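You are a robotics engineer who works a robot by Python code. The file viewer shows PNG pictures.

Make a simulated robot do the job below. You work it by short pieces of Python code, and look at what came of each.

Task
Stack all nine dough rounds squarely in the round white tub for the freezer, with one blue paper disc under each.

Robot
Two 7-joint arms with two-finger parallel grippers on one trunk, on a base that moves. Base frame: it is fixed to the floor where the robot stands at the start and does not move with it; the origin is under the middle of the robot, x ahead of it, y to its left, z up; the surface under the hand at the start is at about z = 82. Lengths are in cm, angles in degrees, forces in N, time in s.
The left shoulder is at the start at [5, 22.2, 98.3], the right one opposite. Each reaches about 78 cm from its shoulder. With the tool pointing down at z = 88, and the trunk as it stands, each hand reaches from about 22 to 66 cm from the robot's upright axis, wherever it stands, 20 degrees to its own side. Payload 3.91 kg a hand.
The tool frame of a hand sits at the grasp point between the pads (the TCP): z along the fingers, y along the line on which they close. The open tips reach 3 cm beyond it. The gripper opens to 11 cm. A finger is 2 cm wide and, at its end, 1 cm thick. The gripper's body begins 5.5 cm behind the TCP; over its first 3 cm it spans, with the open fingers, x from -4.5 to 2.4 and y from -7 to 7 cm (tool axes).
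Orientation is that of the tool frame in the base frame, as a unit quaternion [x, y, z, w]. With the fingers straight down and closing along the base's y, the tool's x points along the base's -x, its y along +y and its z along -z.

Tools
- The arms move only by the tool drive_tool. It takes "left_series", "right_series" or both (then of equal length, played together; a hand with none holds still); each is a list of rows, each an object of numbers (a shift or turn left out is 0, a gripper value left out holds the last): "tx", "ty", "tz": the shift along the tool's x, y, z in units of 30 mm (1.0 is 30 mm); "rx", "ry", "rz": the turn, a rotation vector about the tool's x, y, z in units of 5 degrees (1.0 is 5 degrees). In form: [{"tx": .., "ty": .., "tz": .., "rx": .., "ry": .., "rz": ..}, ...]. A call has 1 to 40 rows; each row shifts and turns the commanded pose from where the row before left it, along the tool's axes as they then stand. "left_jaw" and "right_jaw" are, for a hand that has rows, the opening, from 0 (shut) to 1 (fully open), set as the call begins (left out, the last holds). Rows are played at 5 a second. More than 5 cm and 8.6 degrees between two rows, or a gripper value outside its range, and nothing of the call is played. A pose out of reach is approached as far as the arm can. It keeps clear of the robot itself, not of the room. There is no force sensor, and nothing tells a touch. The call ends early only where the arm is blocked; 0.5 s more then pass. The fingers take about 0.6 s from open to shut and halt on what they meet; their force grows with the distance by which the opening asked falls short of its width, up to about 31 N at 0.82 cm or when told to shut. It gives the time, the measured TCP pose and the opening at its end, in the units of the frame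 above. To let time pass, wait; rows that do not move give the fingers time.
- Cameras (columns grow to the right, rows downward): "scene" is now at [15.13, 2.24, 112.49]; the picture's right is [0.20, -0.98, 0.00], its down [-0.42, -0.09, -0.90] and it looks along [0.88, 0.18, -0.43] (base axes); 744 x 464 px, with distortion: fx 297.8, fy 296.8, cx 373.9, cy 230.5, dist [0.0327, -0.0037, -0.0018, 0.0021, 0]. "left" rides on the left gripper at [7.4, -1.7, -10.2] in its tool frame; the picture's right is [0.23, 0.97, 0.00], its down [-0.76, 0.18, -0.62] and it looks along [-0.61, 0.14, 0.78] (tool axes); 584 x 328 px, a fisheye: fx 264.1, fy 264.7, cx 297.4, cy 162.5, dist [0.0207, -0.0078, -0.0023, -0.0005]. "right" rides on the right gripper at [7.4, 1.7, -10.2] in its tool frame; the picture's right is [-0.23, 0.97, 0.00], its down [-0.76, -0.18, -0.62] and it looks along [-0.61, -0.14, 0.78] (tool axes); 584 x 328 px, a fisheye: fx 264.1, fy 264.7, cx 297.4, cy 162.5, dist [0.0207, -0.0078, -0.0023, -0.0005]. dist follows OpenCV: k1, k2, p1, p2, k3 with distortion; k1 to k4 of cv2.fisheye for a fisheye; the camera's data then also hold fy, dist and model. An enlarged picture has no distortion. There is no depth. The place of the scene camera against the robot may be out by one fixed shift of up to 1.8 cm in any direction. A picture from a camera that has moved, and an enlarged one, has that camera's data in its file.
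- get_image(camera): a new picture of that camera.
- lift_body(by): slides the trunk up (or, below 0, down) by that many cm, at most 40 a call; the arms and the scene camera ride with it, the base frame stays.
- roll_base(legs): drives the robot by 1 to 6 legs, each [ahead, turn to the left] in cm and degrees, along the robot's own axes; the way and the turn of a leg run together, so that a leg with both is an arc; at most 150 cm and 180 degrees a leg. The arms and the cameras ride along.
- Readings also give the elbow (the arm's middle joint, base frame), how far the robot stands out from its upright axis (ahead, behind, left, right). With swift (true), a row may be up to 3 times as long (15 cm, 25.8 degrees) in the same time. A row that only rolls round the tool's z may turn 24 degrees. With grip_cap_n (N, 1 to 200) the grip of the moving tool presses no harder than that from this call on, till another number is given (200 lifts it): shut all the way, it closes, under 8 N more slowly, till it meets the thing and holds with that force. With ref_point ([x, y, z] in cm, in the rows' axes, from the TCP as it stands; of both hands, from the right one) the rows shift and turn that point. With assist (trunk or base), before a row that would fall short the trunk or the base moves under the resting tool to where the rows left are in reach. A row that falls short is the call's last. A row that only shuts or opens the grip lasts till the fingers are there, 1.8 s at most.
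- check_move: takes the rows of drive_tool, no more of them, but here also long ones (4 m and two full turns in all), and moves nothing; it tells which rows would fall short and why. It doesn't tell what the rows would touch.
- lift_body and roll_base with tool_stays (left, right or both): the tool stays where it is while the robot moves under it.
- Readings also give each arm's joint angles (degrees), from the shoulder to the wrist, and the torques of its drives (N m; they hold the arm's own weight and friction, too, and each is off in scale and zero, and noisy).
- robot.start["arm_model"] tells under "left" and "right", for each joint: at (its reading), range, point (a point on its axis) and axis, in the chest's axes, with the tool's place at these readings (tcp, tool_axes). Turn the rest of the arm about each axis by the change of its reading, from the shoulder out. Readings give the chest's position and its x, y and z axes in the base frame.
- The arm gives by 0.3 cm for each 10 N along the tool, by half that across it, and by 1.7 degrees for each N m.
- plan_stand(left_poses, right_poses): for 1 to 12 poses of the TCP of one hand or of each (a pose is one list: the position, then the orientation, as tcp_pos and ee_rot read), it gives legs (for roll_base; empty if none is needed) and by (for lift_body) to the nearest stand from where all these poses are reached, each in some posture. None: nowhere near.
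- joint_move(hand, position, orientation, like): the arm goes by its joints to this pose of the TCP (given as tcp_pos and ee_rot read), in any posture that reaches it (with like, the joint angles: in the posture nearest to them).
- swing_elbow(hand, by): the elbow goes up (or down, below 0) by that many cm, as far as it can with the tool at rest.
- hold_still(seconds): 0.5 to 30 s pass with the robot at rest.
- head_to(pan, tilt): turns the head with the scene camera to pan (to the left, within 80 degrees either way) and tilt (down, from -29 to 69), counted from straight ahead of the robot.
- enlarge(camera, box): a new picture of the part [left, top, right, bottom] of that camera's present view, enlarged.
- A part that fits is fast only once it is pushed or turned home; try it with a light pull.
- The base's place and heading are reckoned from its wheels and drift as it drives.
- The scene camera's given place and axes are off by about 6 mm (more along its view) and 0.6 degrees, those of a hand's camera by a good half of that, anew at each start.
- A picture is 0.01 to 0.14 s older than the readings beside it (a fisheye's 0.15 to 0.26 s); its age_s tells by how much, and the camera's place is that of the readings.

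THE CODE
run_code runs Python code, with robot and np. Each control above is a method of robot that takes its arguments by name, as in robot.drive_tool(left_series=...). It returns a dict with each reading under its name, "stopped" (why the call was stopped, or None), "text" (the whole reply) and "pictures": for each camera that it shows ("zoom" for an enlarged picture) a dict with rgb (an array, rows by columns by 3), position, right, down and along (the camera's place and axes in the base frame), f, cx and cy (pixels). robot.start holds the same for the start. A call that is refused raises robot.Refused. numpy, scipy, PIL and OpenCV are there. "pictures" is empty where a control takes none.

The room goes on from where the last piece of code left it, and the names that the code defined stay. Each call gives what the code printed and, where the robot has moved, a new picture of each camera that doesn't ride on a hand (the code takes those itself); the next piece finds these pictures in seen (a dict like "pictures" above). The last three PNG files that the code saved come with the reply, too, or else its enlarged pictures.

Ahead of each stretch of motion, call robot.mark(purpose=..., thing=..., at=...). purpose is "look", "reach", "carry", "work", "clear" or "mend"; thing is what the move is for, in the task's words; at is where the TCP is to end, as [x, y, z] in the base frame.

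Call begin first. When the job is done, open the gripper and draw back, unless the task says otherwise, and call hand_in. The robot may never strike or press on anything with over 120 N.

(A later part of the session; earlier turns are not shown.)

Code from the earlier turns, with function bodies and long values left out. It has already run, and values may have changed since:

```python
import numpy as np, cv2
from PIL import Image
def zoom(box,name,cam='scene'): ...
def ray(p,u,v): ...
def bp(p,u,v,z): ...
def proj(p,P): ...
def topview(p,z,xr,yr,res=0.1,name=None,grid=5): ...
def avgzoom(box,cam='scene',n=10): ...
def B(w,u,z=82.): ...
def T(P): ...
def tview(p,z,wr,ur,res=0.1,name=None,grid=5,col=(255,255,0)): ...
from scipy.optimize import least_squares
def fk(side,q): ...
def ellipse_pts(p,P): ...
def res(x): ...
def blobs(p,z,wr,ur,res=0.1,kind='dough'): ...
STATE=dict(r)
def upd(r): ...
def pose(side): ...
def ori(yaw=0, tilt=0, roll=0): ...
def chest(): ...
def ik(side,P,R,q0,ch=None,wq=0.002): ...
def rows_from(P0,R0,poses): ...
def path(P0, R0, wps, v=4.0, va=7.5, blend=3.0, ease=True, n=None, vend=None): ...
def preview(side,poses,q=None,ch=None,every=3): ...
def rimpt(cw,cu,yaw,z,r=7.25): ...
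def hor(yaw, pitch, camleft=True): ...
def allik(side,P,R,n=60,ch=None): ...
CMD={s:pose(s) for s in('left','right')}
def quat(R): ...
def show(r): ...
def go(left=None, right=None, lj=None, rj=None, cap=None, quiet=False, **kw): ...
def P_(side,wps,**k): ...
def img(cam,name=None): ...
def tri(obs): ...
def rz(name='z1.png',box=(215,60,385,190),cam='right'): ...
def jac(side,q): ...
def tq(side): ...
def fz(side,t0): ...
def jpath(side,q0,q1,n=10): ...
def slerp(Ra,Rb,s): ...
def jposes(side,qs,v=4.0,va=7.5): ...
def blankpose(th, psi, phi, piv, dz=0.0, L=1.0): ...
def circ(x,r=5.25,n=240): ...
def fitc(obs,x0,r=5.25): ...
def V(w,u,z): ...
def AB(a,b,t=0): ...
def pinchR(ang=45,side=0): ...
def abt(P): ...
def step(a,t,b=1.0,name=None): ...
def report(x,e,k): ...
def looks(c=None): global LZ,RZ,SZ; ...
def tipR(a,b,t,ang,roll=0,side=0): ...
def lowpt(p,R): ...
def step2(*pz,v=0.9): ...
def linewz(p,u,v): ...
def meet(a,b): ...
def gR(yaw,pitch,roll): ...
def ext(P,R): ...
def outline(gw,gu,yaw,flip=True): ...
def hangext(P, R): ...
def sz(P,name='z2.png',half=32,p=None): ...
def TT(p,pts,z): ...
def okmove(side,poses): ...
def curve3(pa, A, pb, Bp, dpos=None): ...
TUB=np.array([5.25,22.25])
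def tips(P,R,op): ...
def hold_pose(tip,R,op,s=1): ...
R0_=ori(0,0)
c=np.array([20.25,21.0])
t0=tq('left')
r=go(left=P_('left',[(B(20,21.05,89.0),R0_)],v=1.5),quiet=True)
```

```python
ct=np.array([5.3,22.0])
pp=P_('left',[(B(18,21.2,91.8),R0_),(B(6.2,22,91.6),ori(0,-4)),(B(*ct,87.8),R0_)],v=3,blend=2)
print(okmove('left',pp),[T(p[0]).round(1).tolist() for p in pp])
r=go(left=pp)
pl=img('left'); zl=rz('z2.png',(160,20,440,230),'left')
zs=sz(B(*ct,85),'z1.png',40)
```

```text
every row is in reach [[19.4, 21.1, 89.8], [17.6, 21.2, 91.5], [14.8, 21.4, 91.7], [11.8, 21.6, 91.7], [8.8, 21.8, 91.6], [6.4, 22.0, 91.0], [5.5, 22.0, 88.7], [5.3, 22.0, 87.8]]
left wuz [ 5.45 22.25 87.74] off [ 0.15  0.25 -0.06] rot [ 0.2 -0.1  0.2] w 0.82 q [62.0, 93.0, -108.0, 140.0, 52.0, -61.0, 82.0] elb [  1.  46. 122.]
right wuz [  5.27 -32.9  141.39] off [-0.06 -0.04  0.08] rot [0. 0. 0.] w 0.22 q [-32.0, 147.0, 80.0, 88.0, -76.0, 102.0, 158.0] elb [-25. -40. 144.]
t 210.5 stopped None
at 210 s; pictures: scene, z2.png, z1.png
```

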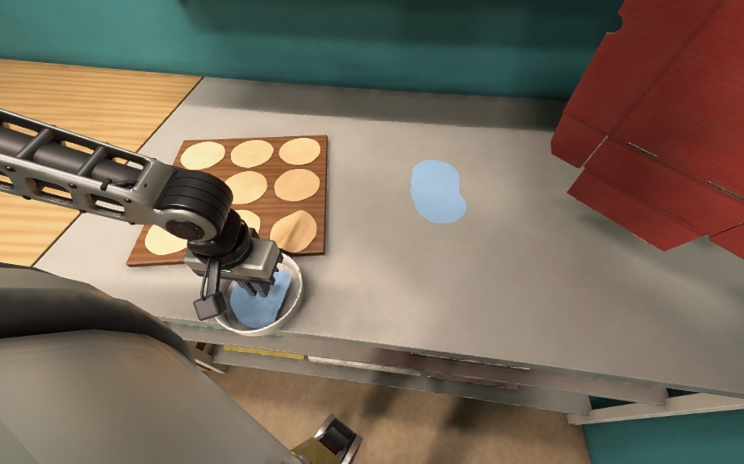

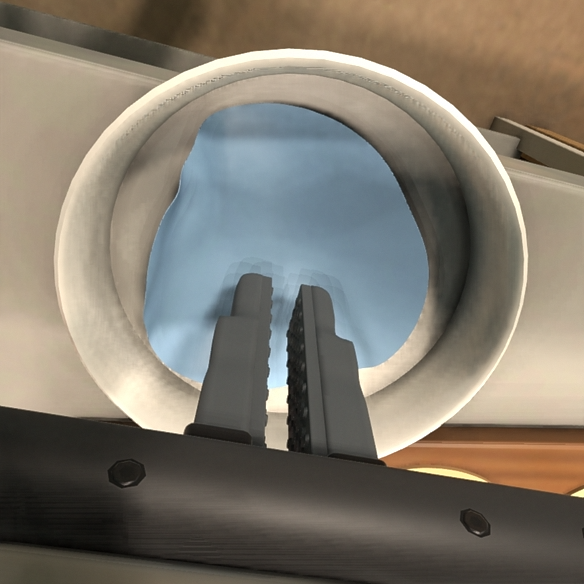

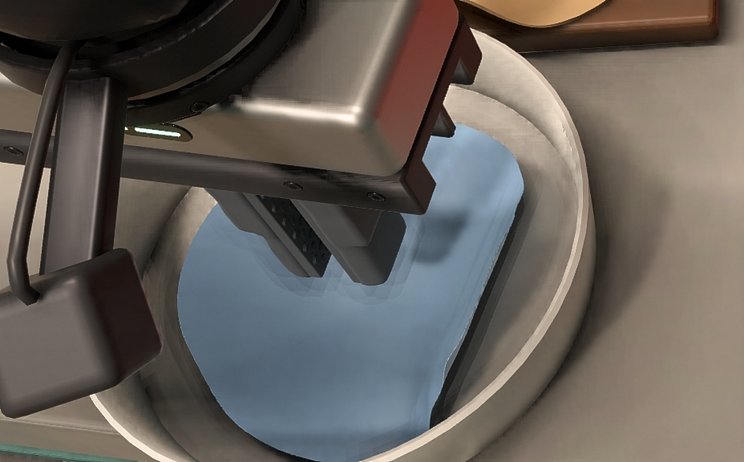

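```python
zs=sz(B(19,21,84),'z1.png',30)
a=tview(zs,83.5,(11,29),(12,30),0.03,'t.png',2)
```

```text
at 210 s; pictures: z1.png, t.png
```

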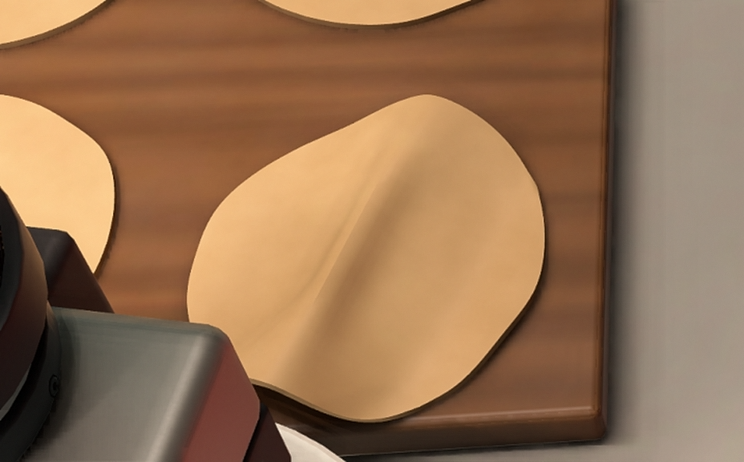

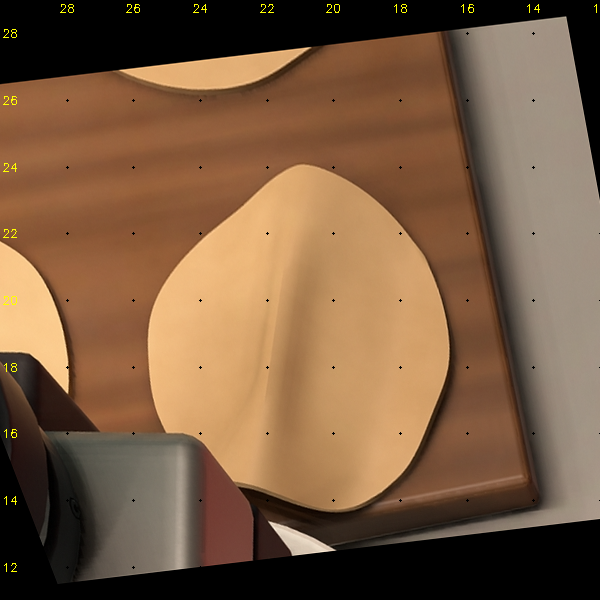

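```python
c=np.array([18.85,20.35]); Rr=ori(-5,0)
robot.mark(purpose='mend',thing='dough round',at=B(*c,86.0).tolist())
pp=P_('left',[(B(6,22,90.5),ori(0,-3)),(B(*c,90),Rr),(B(*c,87),Rr)],v=3.5,blend=1.8)
pp+=[(B(*c,85.9),Rr)]
print(okmove('left',pp),[T(p[0]).round(1).tolist() for p in pp])
r=go(left=pp,lj=6.2,quiet=True); print(STATE['left_width'],T(pose('left')[0]).round(2),fz('left',t0))
zl=rz('z3.png',(160,20,440,230),'left')
r=go(left=[(B(*c,86.0),Rr),(B(*c,86.1),Rr),(B(*c,86.2),Rr)],lj=0.3,quiet=True); print(STATE['left_width'],T(pose('left')[0]).round(2),fz('left',t0))
r=go(left=P_('left',[(B(18.5,20.4,89.5),Rr)],v=2),quiet=True); print(STATE['left_width'],T(pose('left')[0]).round(2))
pl=img('left'); zl=rz('z2.png',(160,20,440,230),'left')
zs=sz(B(*c,86),'z1.png',30)
```

```text
every row is in reach [[5.6, 22.0, 88.9], [7.5, 21.8, 90.4], [10.9, 21.4, 90.3], [14.3, 20.9, 90.2], [17.6, 20.5, 90.0], [18.8, 20.4, 88.1], [18.8, 20.4, 87.0], [18.8, 20.4, 85.9]]
6.23 [18.85 20.51 86.74] [-0.5  2.1 12.2]
0.44 [18.9  20.41 86.53] [0.5 0.1 8.8]
0.43 [18.46 20.62 89.66]
at 216 s; pictures: scene, z3.png, z2.png, z1.png
```

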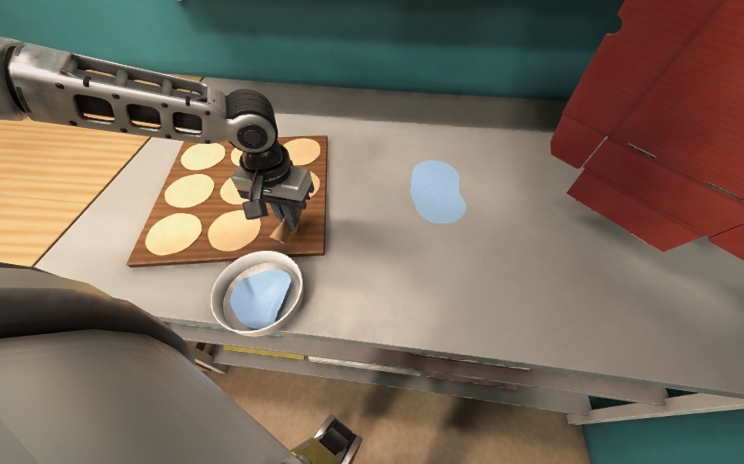

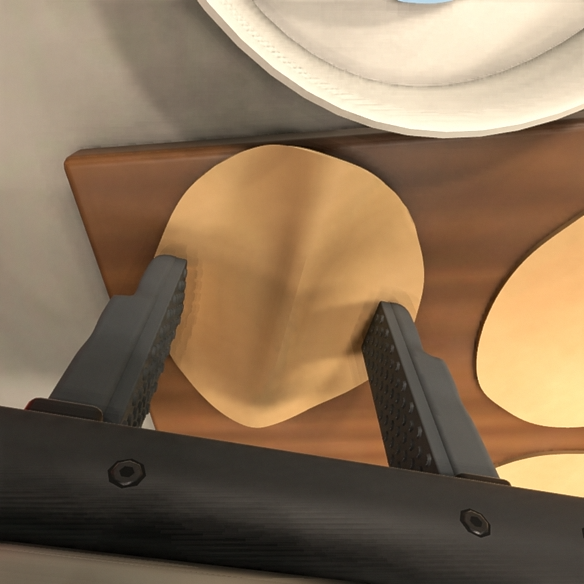

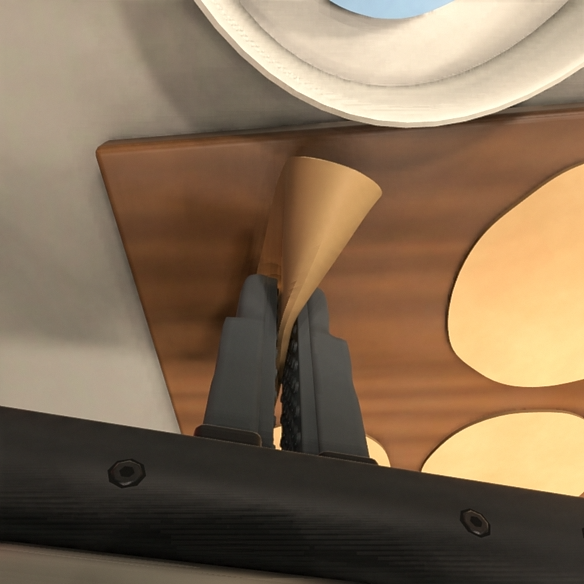

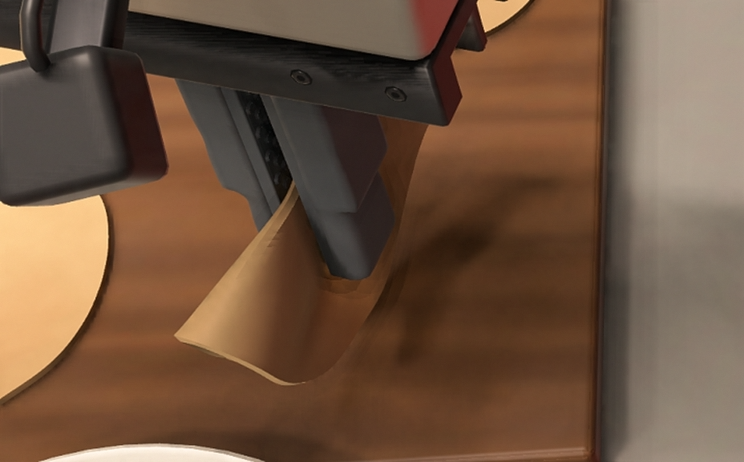

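```python
robot.mark(purpose='carry',thing='dough round',at=B(*TUB,86).tolist())
pp=P_('left',[(B(17,20.7,91.8),Rr),(B(6.2,22,91.6),ori(0,-4)),(B(*ct,87.4),R0_)],v=3,blend=2)
print(okmove('left',pp))
r=go(left=pp)
pl=img('left'); zl=rz('z2.png',(160,20,440,230),'left')
zs=sz(B(*ct,85),'z1.png',40)
```

```text
every row is in reach
left wuz [ 5.34 22.15 87.57] off [0.04 0.15 0.17] rot [0.1 0.1 0.5] w 0.45 q [62.0, 92.0, -108.0, 140.0, 52.0, -61.0, 83.0] elb [  1.  47. 121.]
right wuz [  5.42 -32.79 141.47] off [0.09 0.07 0.16] rot [0.  0.  0.1] w 0.22 q [-32.0, 147.0, 80.0, 89.0, -77.0, 102.0, 158.0] elb [-25. -40. 145.]
t 217.9 stopped None
at 218 s; pictures: scene, z2.png, z1.png
```

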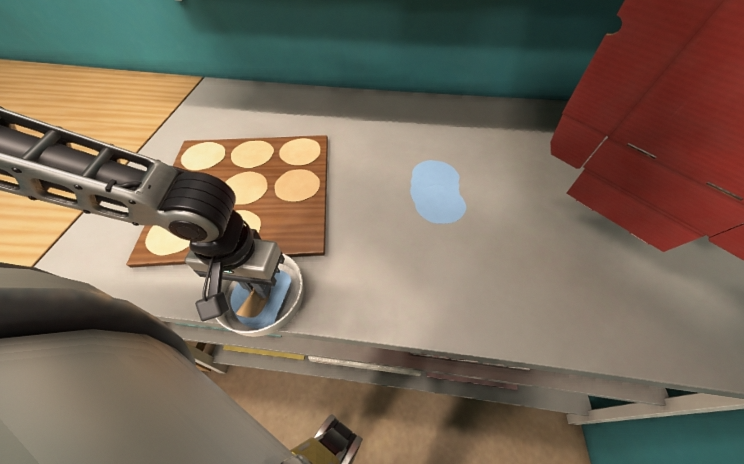

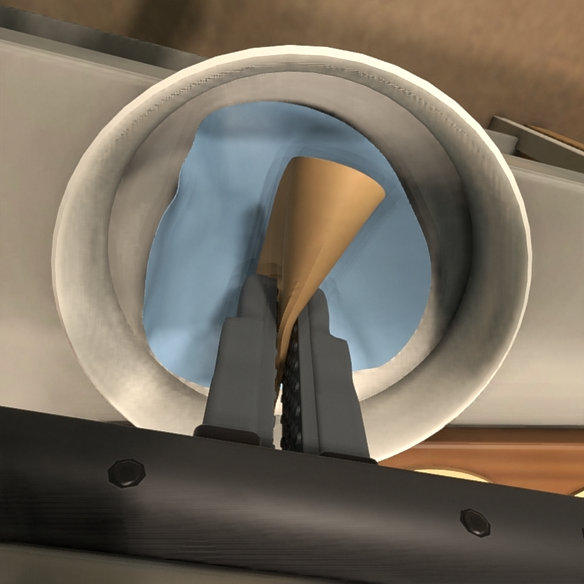

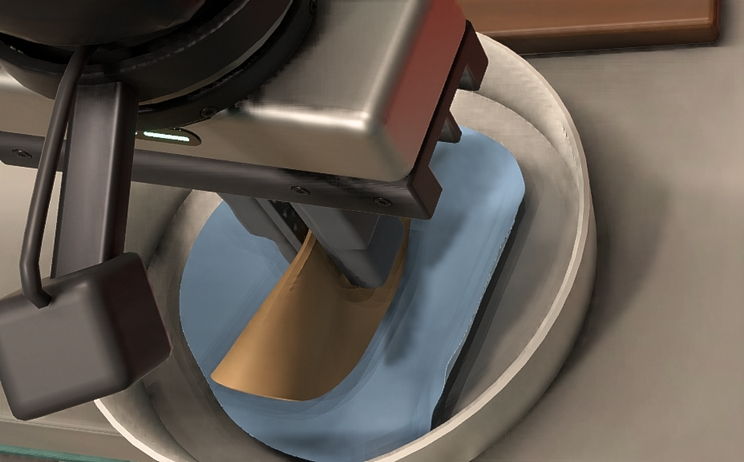

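```python
t0=tq('left')
r=go(left=P_('left',[(B(*ct,85.55),R0_)],v=1),quiet=True); print(STATE['left_width'],T(pose('left')[0]).round(2),fz('left',t0))
zl=rz('z3.png',(160,20,440,230),'left')
r=go(left=[CMD['left']],lj=3.0,quiet=True); print(STATE['left_width'],T(pose('left')[0]).round(2),fz('left',t0))
pl=img('left'); zl=rz('z2.png',(160,20,440,230),'left')
zs=sz(B(*ct,85),'z1.png',40)
```

```text
0.45 [ 5.33 22.27 85.8 ] [0.1 1.2 7.7]
2.92 [ 5.35 22.21 85.79] [-0.8  0.4  8.9]
at 220 s; pictures: scene, z3.png, z2.png, z1.png
```

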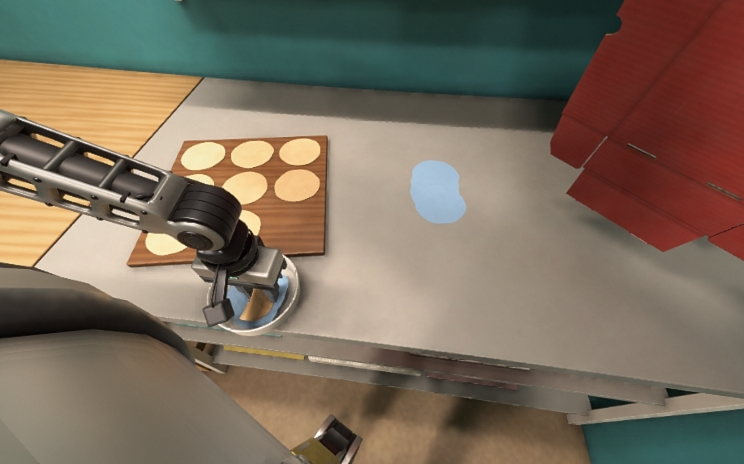

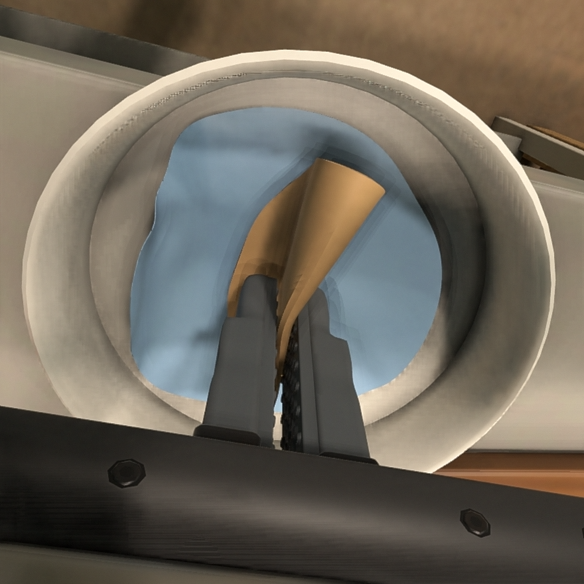

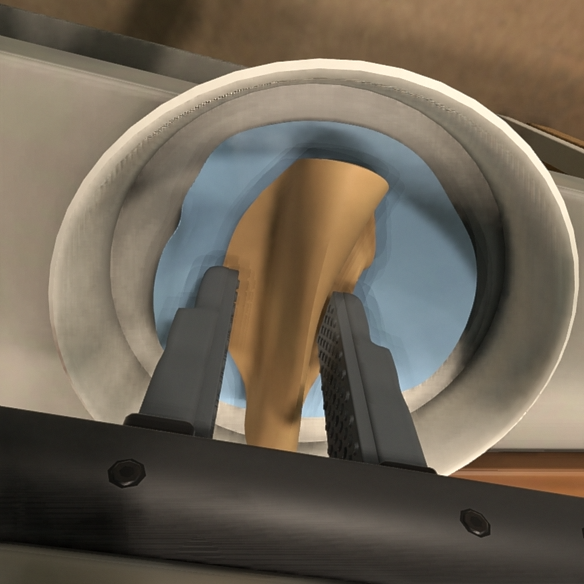

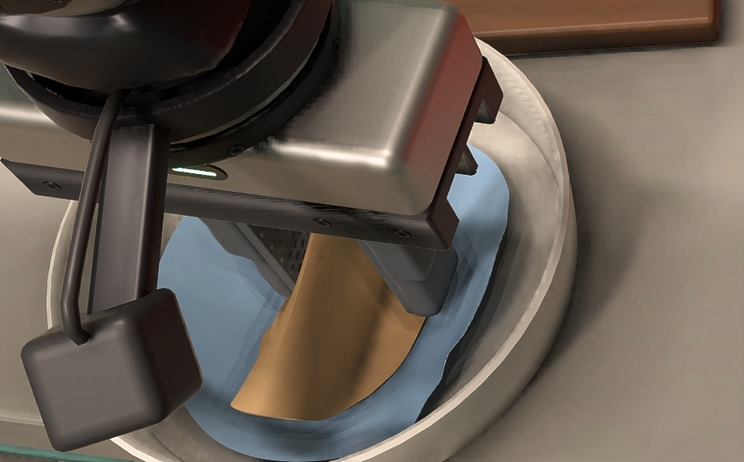

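```python
ct=np.array([5.4,22.6])
r=go(left=[(B(5.3,22.0,86.5),R0_)],quiet=True)
r=go(left=[(B(*ct,86.8),R0_)]*2,lj=7.5,quiet=True); print(STATE['left_width'],T(pose('left')[0]).round(2),fz('left',t0))
pl=img('left'); zl=rz('z2.png',(160,20,440,230),'left')
a=tview(pl,82.7,(-4,16),(12,32),0.035,'t.png',2)
zs=sz(B(*ct,85),'z1.png',40)
```

```text
7.52 [ 5.44 22.95 86.87] [0.4 0.4 2.3]
at 222 s; pictures: scene, z2.png, t.png, z1.png
```

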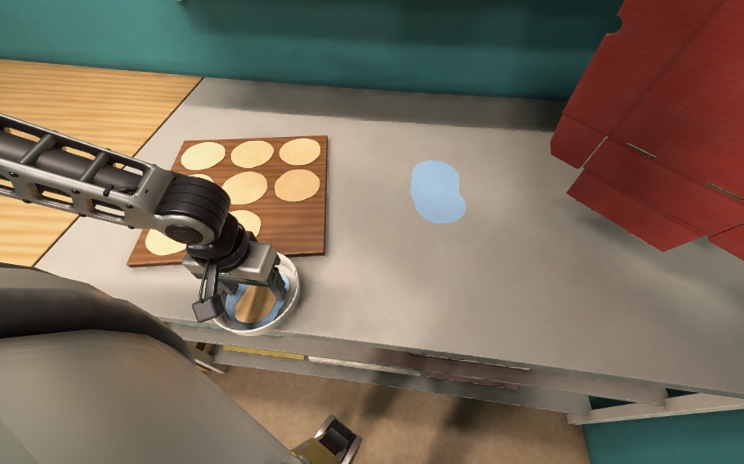

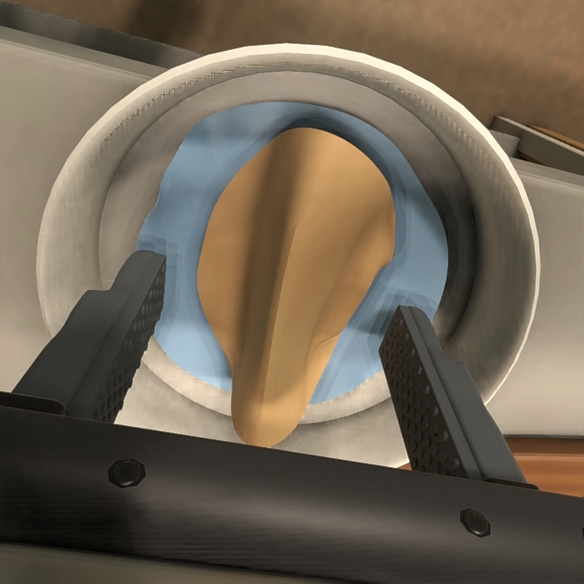

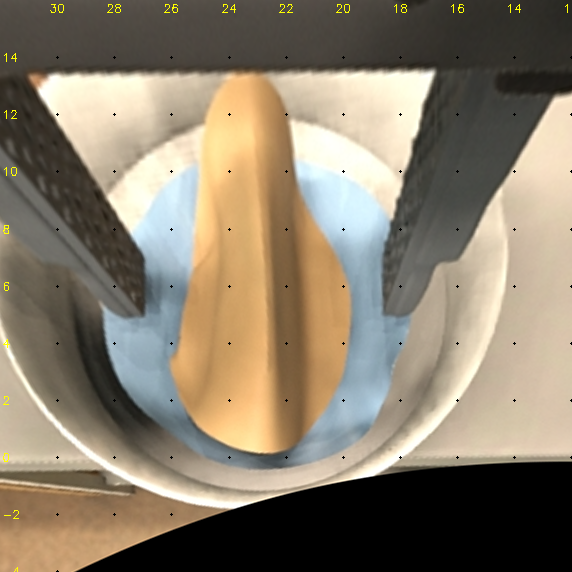

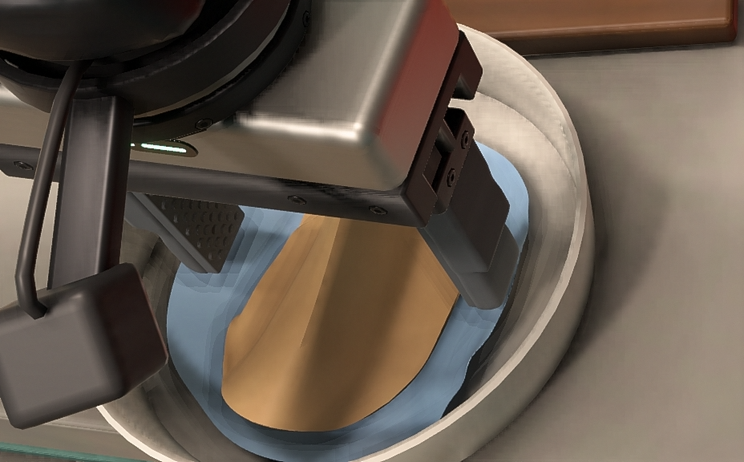

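```python
robot.mark(purpose='mend',thing='dough round',at=B(5.3,22.7,89.5).tolist())
r=go(left=[(B(5.3,22.4,86.6),R0_)]*3,lj=0.35,quiet=True); print(STATE['left_width'],T(pose('left')[0]).round(2))
zl=rz('z3.png',(160,20,440,230),'left')
r=go(left=P_('left',[(B(5.4,22.8,89.5),R0_)],v=2),quiet=True); print(STATE['left_width'],T(pose('left')[0]).round(2))
pl=img('left'); zl=rz('z2.png',(160,20,440,230),'left')
zs=sz(B(*ct,86),'z1.png',40)
```

```text
0.48 [ 5.28 22.65 86.56]
0.48 [ 5.42 22.97 89.6 ]
at 224 s; pictures: scene, z3.png, z2.png, z1.png
```

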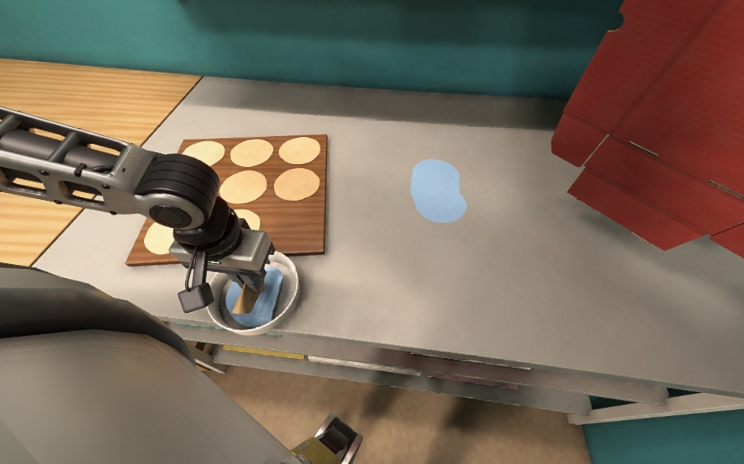

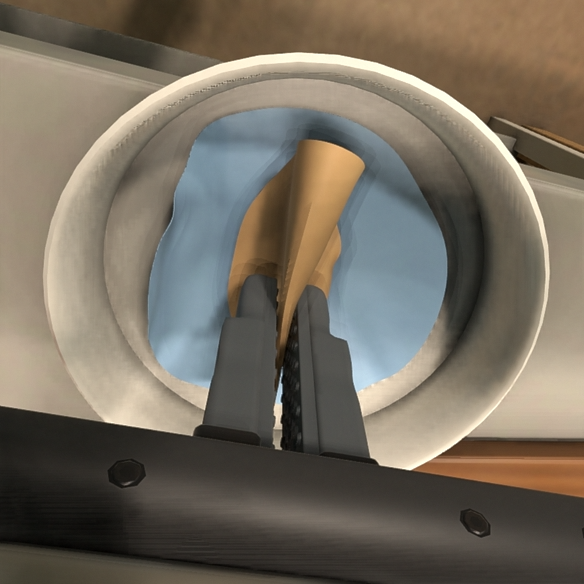

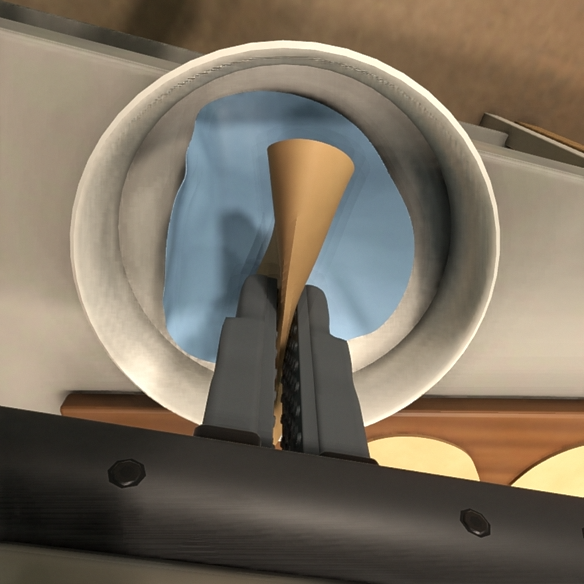

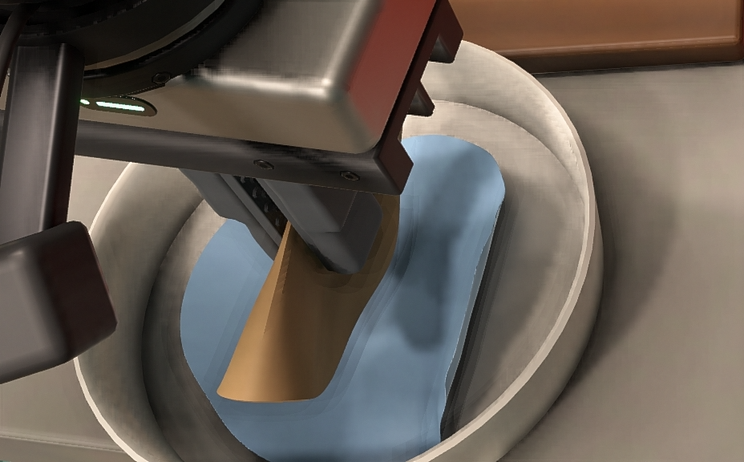

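```python
robot.mark(purpose='clear',thing='dough round',at=B(5.4,22.8,90).tolist())
r=go(left=[(B(5.4,22.8,90.0),R0_)],quiet=True)
r=go(left=[CMD['left']]*3,lj=5,quiet=True); print(STATE['left_width'],T(pose('left')[0]).round(2))
pl=img('left'); zl=rz('z2.png',(160,0,440,210),'left')
a=tview(pl,82.7,(-4,16),(12,32),0.035,'t.png',2)
zs=sz(B(*ct,85),'z1.png',40)
```

```text
4.97 [ 5.46 23.   89.96]
at 226 s; pictures: scene, z2.png, t.png, z1.png
```

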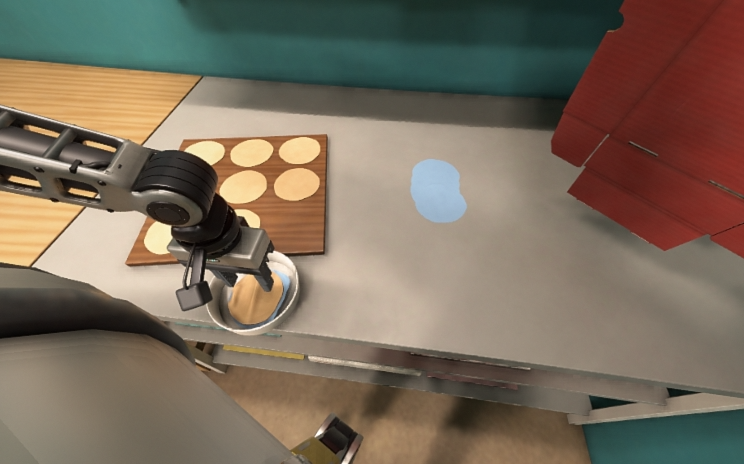

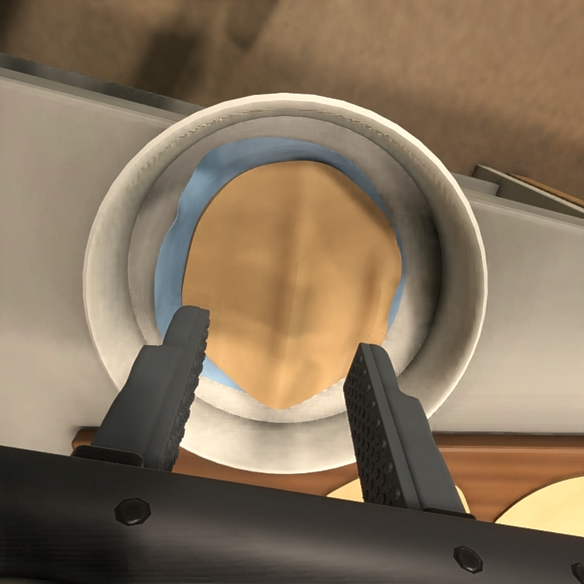

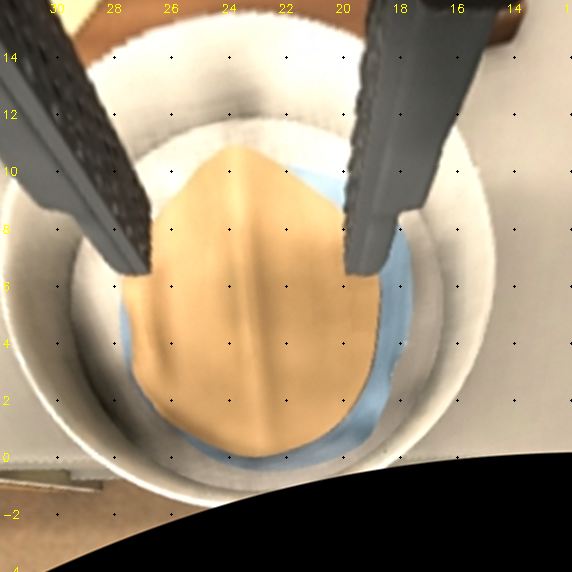

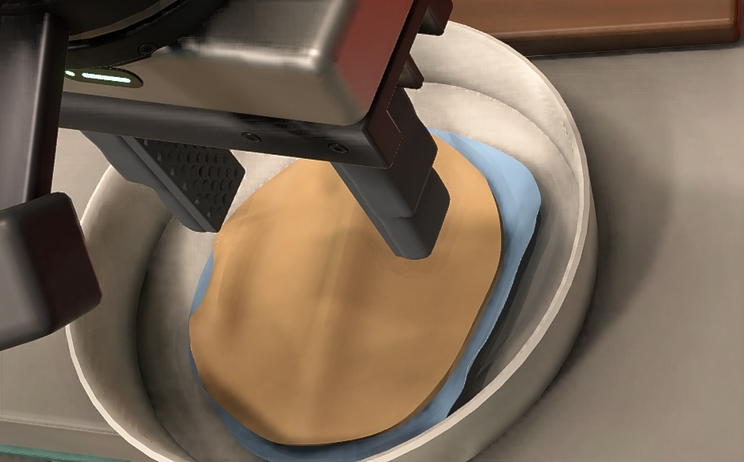

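```python
robot.mark(purpose='work',thing='dough round',at=B(5.4,23.0,85.7).tolist())
t0=tq('left')
r=go(left=P_('left',[(B(5.4,23.0,85.6),R0_)],v=1.5),lj=0.5,quiet=True); print(STATE['left_width'],T(pose('left')[0]).round(2),fz('left',t0))
pl=img('left'); zl=rz('z2.png',(160,0,440,210),'left')
a=tview(pl,82.7,(-4,16),(12,32),0.035,'t.png',2)
zs=sz(B(*ct,85),'z1.png',40)
```

```text
0.52 [ 5.45 23.22 85.62] [ 0.8 -2.2 -3. ]
at 227 s; pictures: scene, z2.png, t.png, z1.png
```

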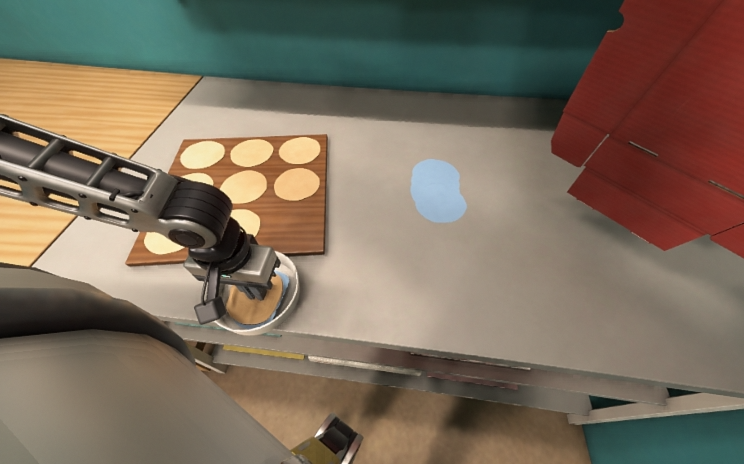

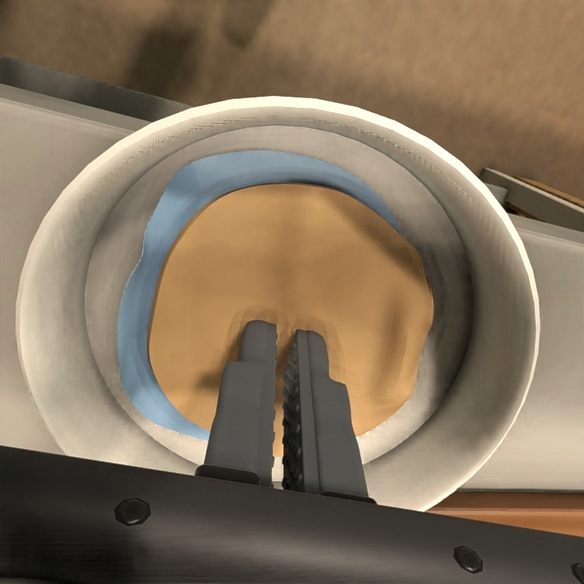

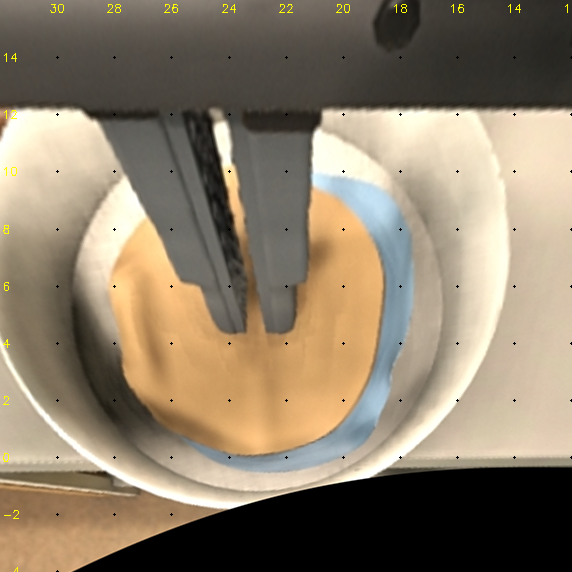

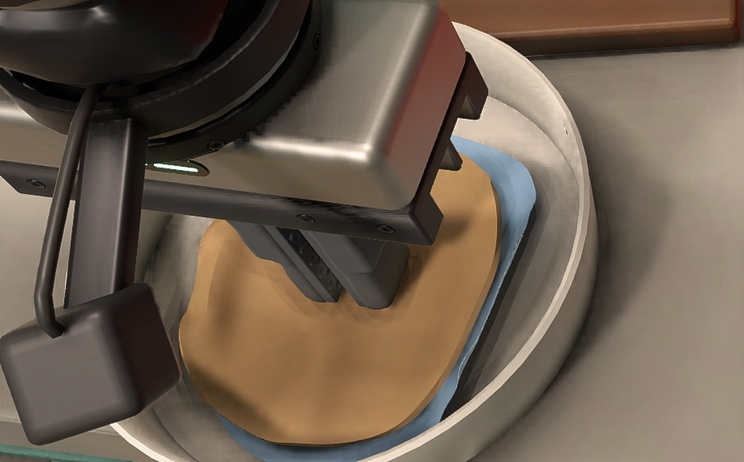

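```python
robot.mark(purpose='reach',thing='blue paper disc',at=B(31.2,-8.7,85.3).tolist())
r=go(left=[(B(5.5,23.0,87.2),R0_)],quiet=True)
pp=P_('left',[(B(6.5,22,91),ori(0,-2)),(B(30.5,-8.9,91),ori(30,0)),(B(31,-8.8,89),ori(30,0))],v=4.6,blend=2.0)
print(okmove('left',pp),len(pp))
r=go(left=pp,lj=9.8)
pl=img('left','l.png'); zl=rz('z2.png',(140,0,460,230),'left')
a=tview(zl,82.25,(22,46),(-18,2),0.03,'t.png',2)
zs=sz(B(*ct,85),'z1.png',40)
```

```text
every row is in reach 12
left wuz [30.9  -8.75 89.02] off [-0.1   0.05  0.02] rot [-0.3  0.   0.3] w 9.8 q [74.0, 20.0, -89.0, 56.0, 80.0, -78.0, 92.0] elb [ 16.  15. 114.]
right wuz [  5.34 -32.94 141.45] off [ 0.   -0.07  0.14] rot [ 0.  -0.  -0.1] w 0.22 q [-37.0, 147.0, 88.0, 88.0, -81.0, 107.0, 158.0] elb [-23. -40. 143.]
t 230.5 stopped None
at 231 s; pictures: scene, z2.png, t.png, z1.png
```

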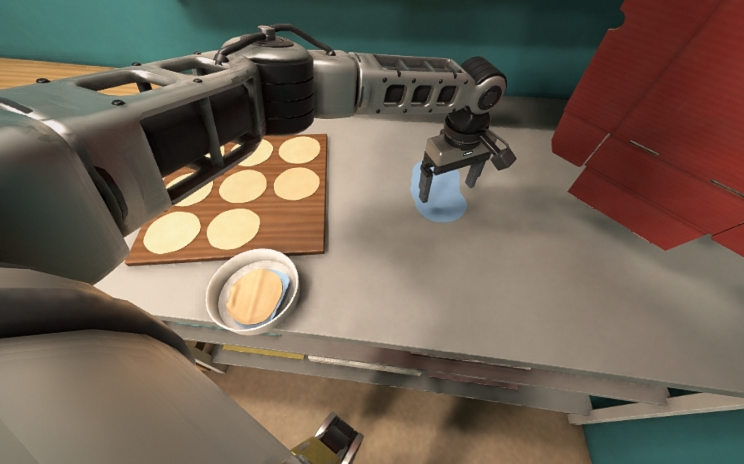

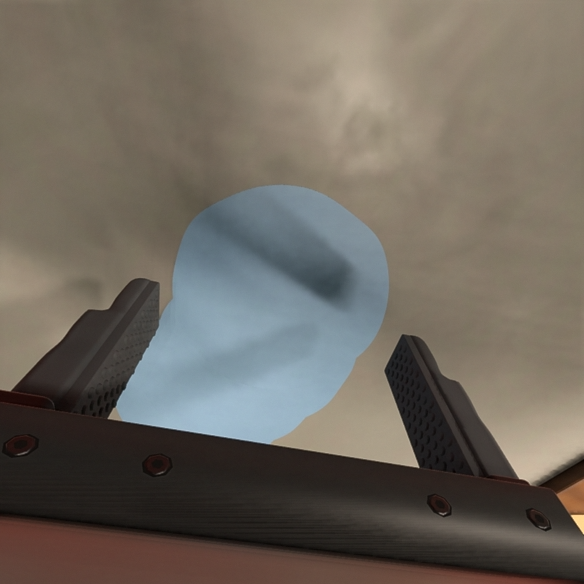

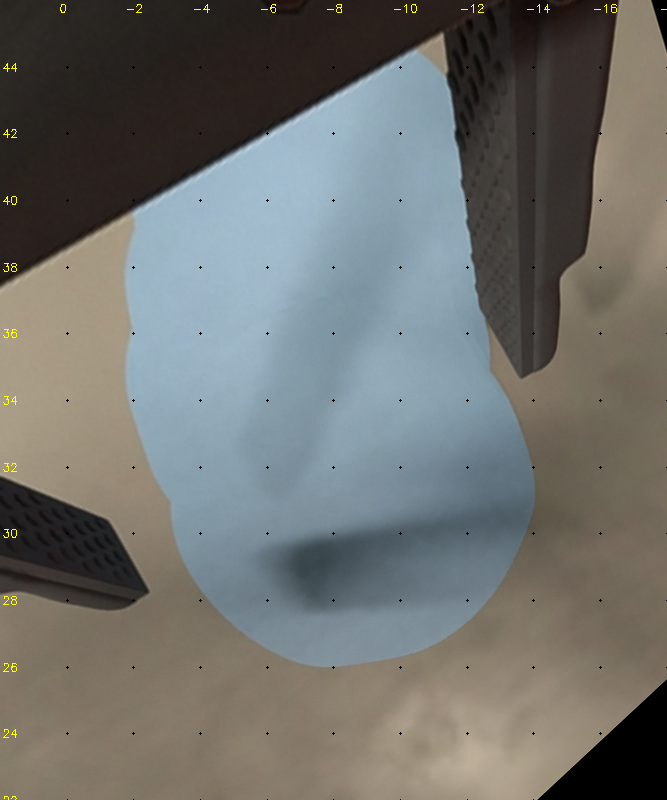

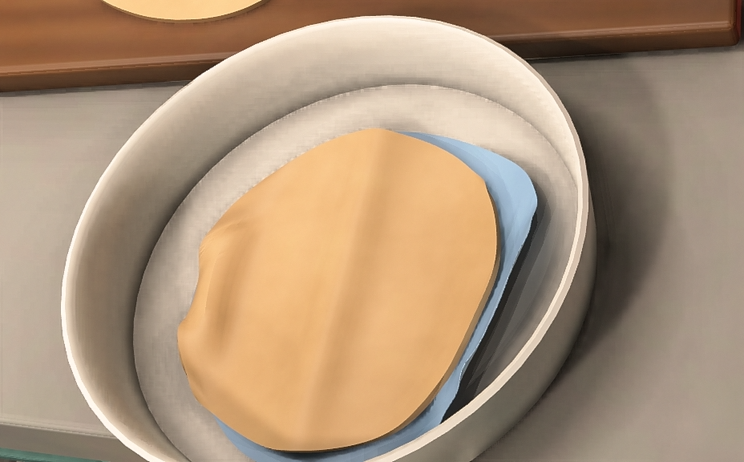

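```python
def contour(p,z,wr,ur,kind='paper',res=0.04):
    im=tview(p,z,wr,ur,res,None,0).astype(float)
    if kind=='paper': m=(im[...,2]-im[...,0])/(im.sum(2)+30)>0.015
    m=cv2.morphologyEx(m.astype(np.uint8),cv2.MORPH_OPEN,np.ones((5,5)))
    cs,_=cv2.findContours(m,cv2.RETR_EXTERNAL,cv2.CHAIN_APPROX_NONE); cc=max(cs,key=cv2.contourArea)[:,0,:]
    return np.stack([wr[1]-cc[:,1]*res,ur[1]-cc[:,0]*res],1)
def cfit(pts,c0,a0,a1,r=None):
    c=np.array(c0,float); R=r or 5.3
    for i in range(4):
        d=pts-c; a=(np.degrees(np.arctan2(d[:,1],d[:,0]))-a0)%360; rr=np.linalg.norm(d,axis=1)
        s=pts[(a<(a1-a0))&(np.abs(rr-R)<0.8)]
        f=least_squares(lambda x:np.linalg.norm(s-x[:2],axis=1)-(r or x[2]),[*c,R],loss='soft_l1',f_scale=0.1); c=f.x[:2]; R=r or f.x[2]
    return c.round(2),round(R,2),round(np.std(f.fun),2)
K=contour(zl,82.25,(22,46),(-18,2))
print(cfit(K,(31.2,-8.6),95,305)); print(cfit(K,(34.5,-7),75,120,5.3),chest()[0])
c4,_,_=cfit(K,(31.2,-8.6),95,305)
d=K-c4; a=np.degrees(np.arctan2(d[:,1],d[:,0]))%360
print([(k,round(np.linalg.norm(d[np.abs(a-k)<1.5],axis=1).mean(),2)) for k in range(80,330,10)])
```

```text
(array([31.49, -8.45]), np.float64(5.44), np.float64(0.06))
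(array([34.91, -7.1 ]), 5.3, np.float64(0.03)) [ 14.86   5.26 122.07]
[(80, np.float64(6.21)), (90, np.float64(5.69)), (100, np.float64(5.37)), (110, np.float64(5.44)), (120, np.float64(5.45)), (130, np.float64(5.44)), (140, np.float64(5.44)), (150, np.float64(5.47)), (160, np.float64(5.52)), (170, np.float64(5.52)), (180, np.float64(5.4)), (190, np.float64(5.34)), (200, np.float64(5.39)), (210, np.float64(5.43)), (220, np.float64(5.43)), (230, np.float64(5.42)), (240, np.float64(5.41)), (250, np.float64(5.44)), (260, np.float64(5.54)), (270, np.float64(5.55)), (280, np.float64(5.45)), (290, np.float64(5.4)), (300, np.float64(5.4)), (310, np.float64(5.52)), (320, np.float64(6.37))]
at 231 s; pictures: none, as the robot has not moved
```

```python
yw=22; Rp=ori(yw,0); hd=np.array([np.cos(np.radians(yw)),np.sin(np.radians(yw))])
g=c4-0.35*hd+np.array([0.05,-0.1])
robot.mark(purpose='reach',thing='blue paper disc',at=B(*g,85.2).tolist())
r=go(left=P_('left',[(B(*g,85.9),Rp)],v=1.6),lj=9.3,quiet=True); t0=tq('left'); print(STATE['left_width'],T(pose('left')[0]).round(2))
r=go(left=P_('left',[(B(*g,84.9),Rp)],v=0.8),quiet=True); print(T(pose('left')[0]).round(2),fz('left',t0))
zl=rz('z1.png',(140,0,460,230),'left')
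robot.mark(purpose='work',thing='blue paper disc',at=B(*(g-6*hd),85.2).tolist())
g2=g+np.array([-6.5,-0.5])
r=go(left=P_('left',[(B(*g2,84.9),Rp)],v=1.8),quiet=True); print(T(pose('left')[0]).round(2),fz('left',t0))
zl=rz('z2.png',(140,0,460,230),'left')
zs=sz(B(*g,83),'z3.png',45)
```

```text
9.25 [31.17 -8.49 85.93]
[31.14 -8.47 85.09] [ 0.3 -0.7  1. ]
[24.66 -9.13 85.11] [1.3 0.3 5. ]
at 234 s; pictures: scene, z1.png, z2.png, z3.png
```

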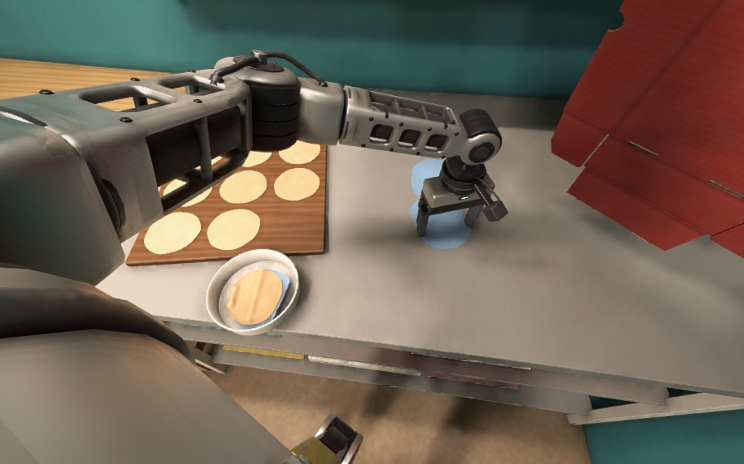

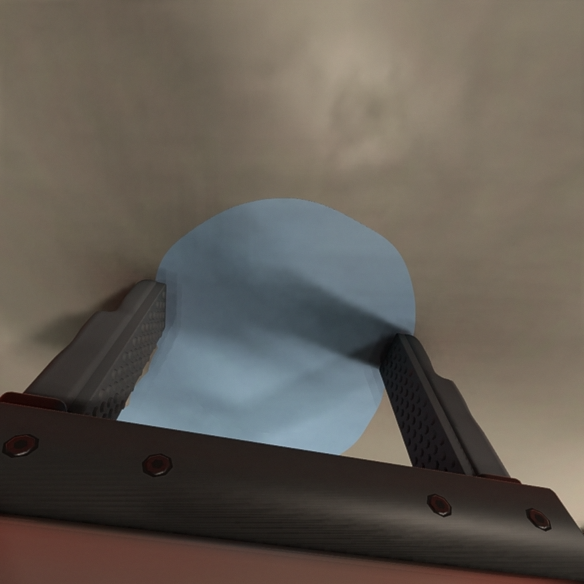

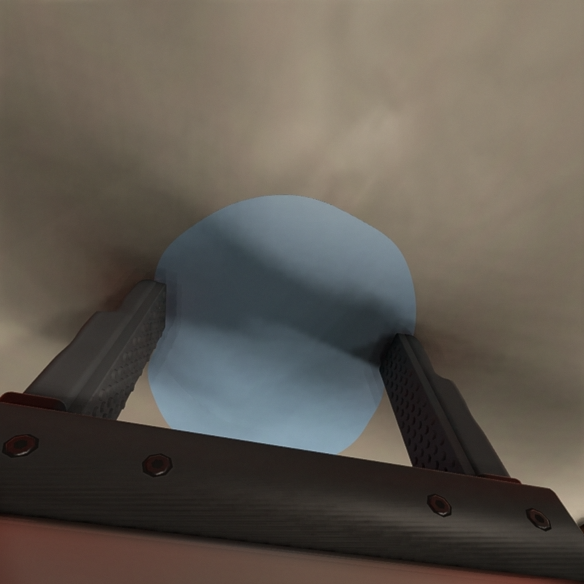

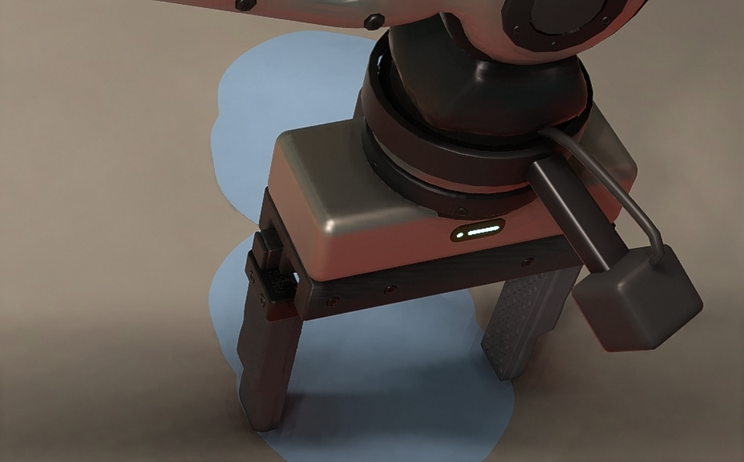

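```python
a=tview(zl,82.25,(16,40),(-19,1),0.035,None,2)
r=go(left=[(B(*g2,84.75),Rp)],lj=8.0,quiet=True); print(STATE['left_width'],T(pose('left')[0]).round(2),fz('left',t0))
zl=rz('z2.png',(140,0,460,230),'left')
b=tview(zl,82.25,(16,40),(-19,1),0.035,None,2); Image.fromarray(np.hstack([a,b])).save('t.png')
zs=sz(B(*g2,83),'z3.png',35)
```

```text
8.02 [24.57 -9.06 85.11] [1.1 1.2 7.9]
at 235 s; pictures: scene, z2.png, t.png, z3.png
```

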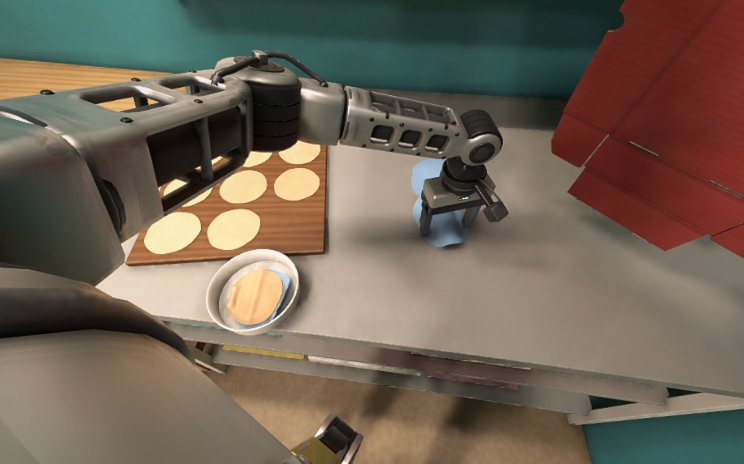

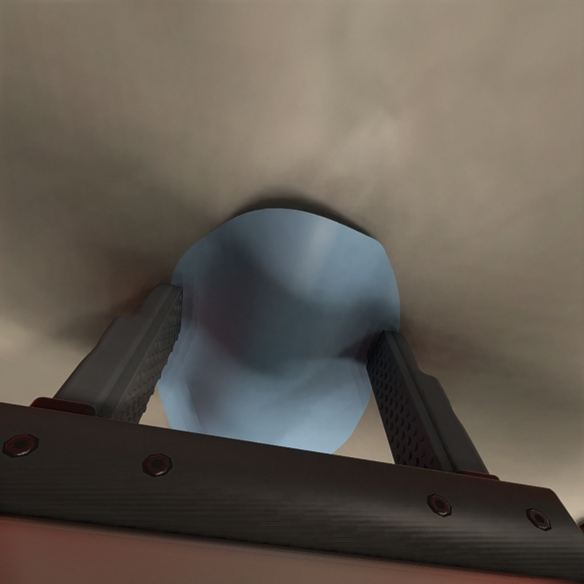

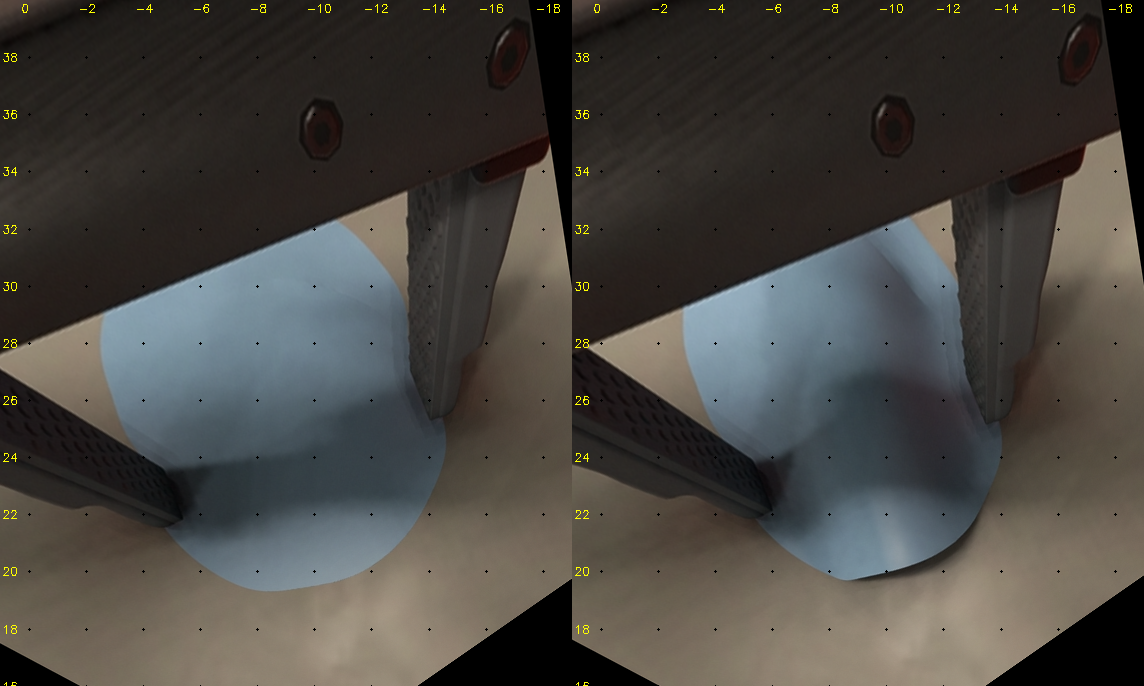

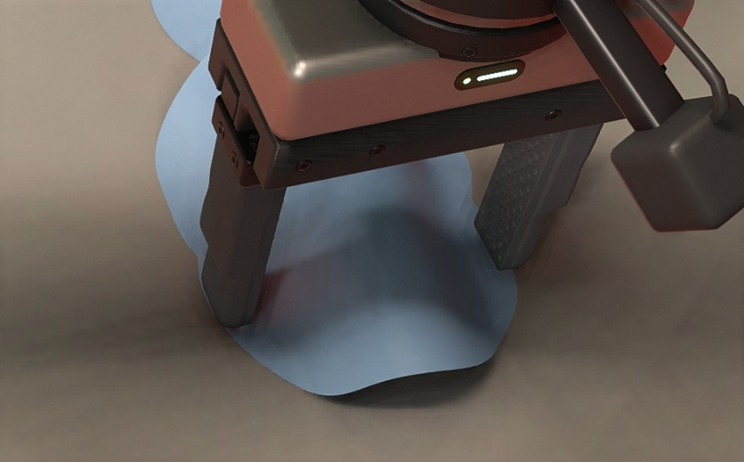

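```python
robot.mark(purpose='mend',thing='blue paper disc',at=B(*(g2-2.8*hd),85.1).tolist())
r=go(left=[(B(*g2,84.85),Rp)],lj=9.2,quiet=True)
g3=g2-2.75*hd
r=go(left=[(B(*g2,85.7),Rp),(B(*(g2-1.0*hd),86.1),Rp),(B(*(g2-2.2*hd),86.1),Rp),(B(*g3,85.9),Rp)],quiet=True)
r=go(left=[CMD['left']],lj=6.8,quiet=True); print(STATE['left_width'],T(pose('left')[0]).round(2),fz('left',t0))
zl=rz('z2.png',(140,0,460,230),'left')
b=tview(zl,82.25,(16,40),(-19,1),0.035,'t.png',2)
K=contour(zl,82.25,(16,40),(-19,1)); print(cfit(K,(25,-9),130,270,5.44))
print(tips(*pose('left'),6.8))
```

```text
6.82 [ 21.98 -10.09  86.02] [0.9 0.3 1.3]
(array([24.87, -9.14]), 5.44, np.float64(0.22))
[array([20.55, -6.47, 83.01]), array([ 23.41, -13.73,  83.03])]
at 237 s; pictures: scene, z2.png, t.png
```

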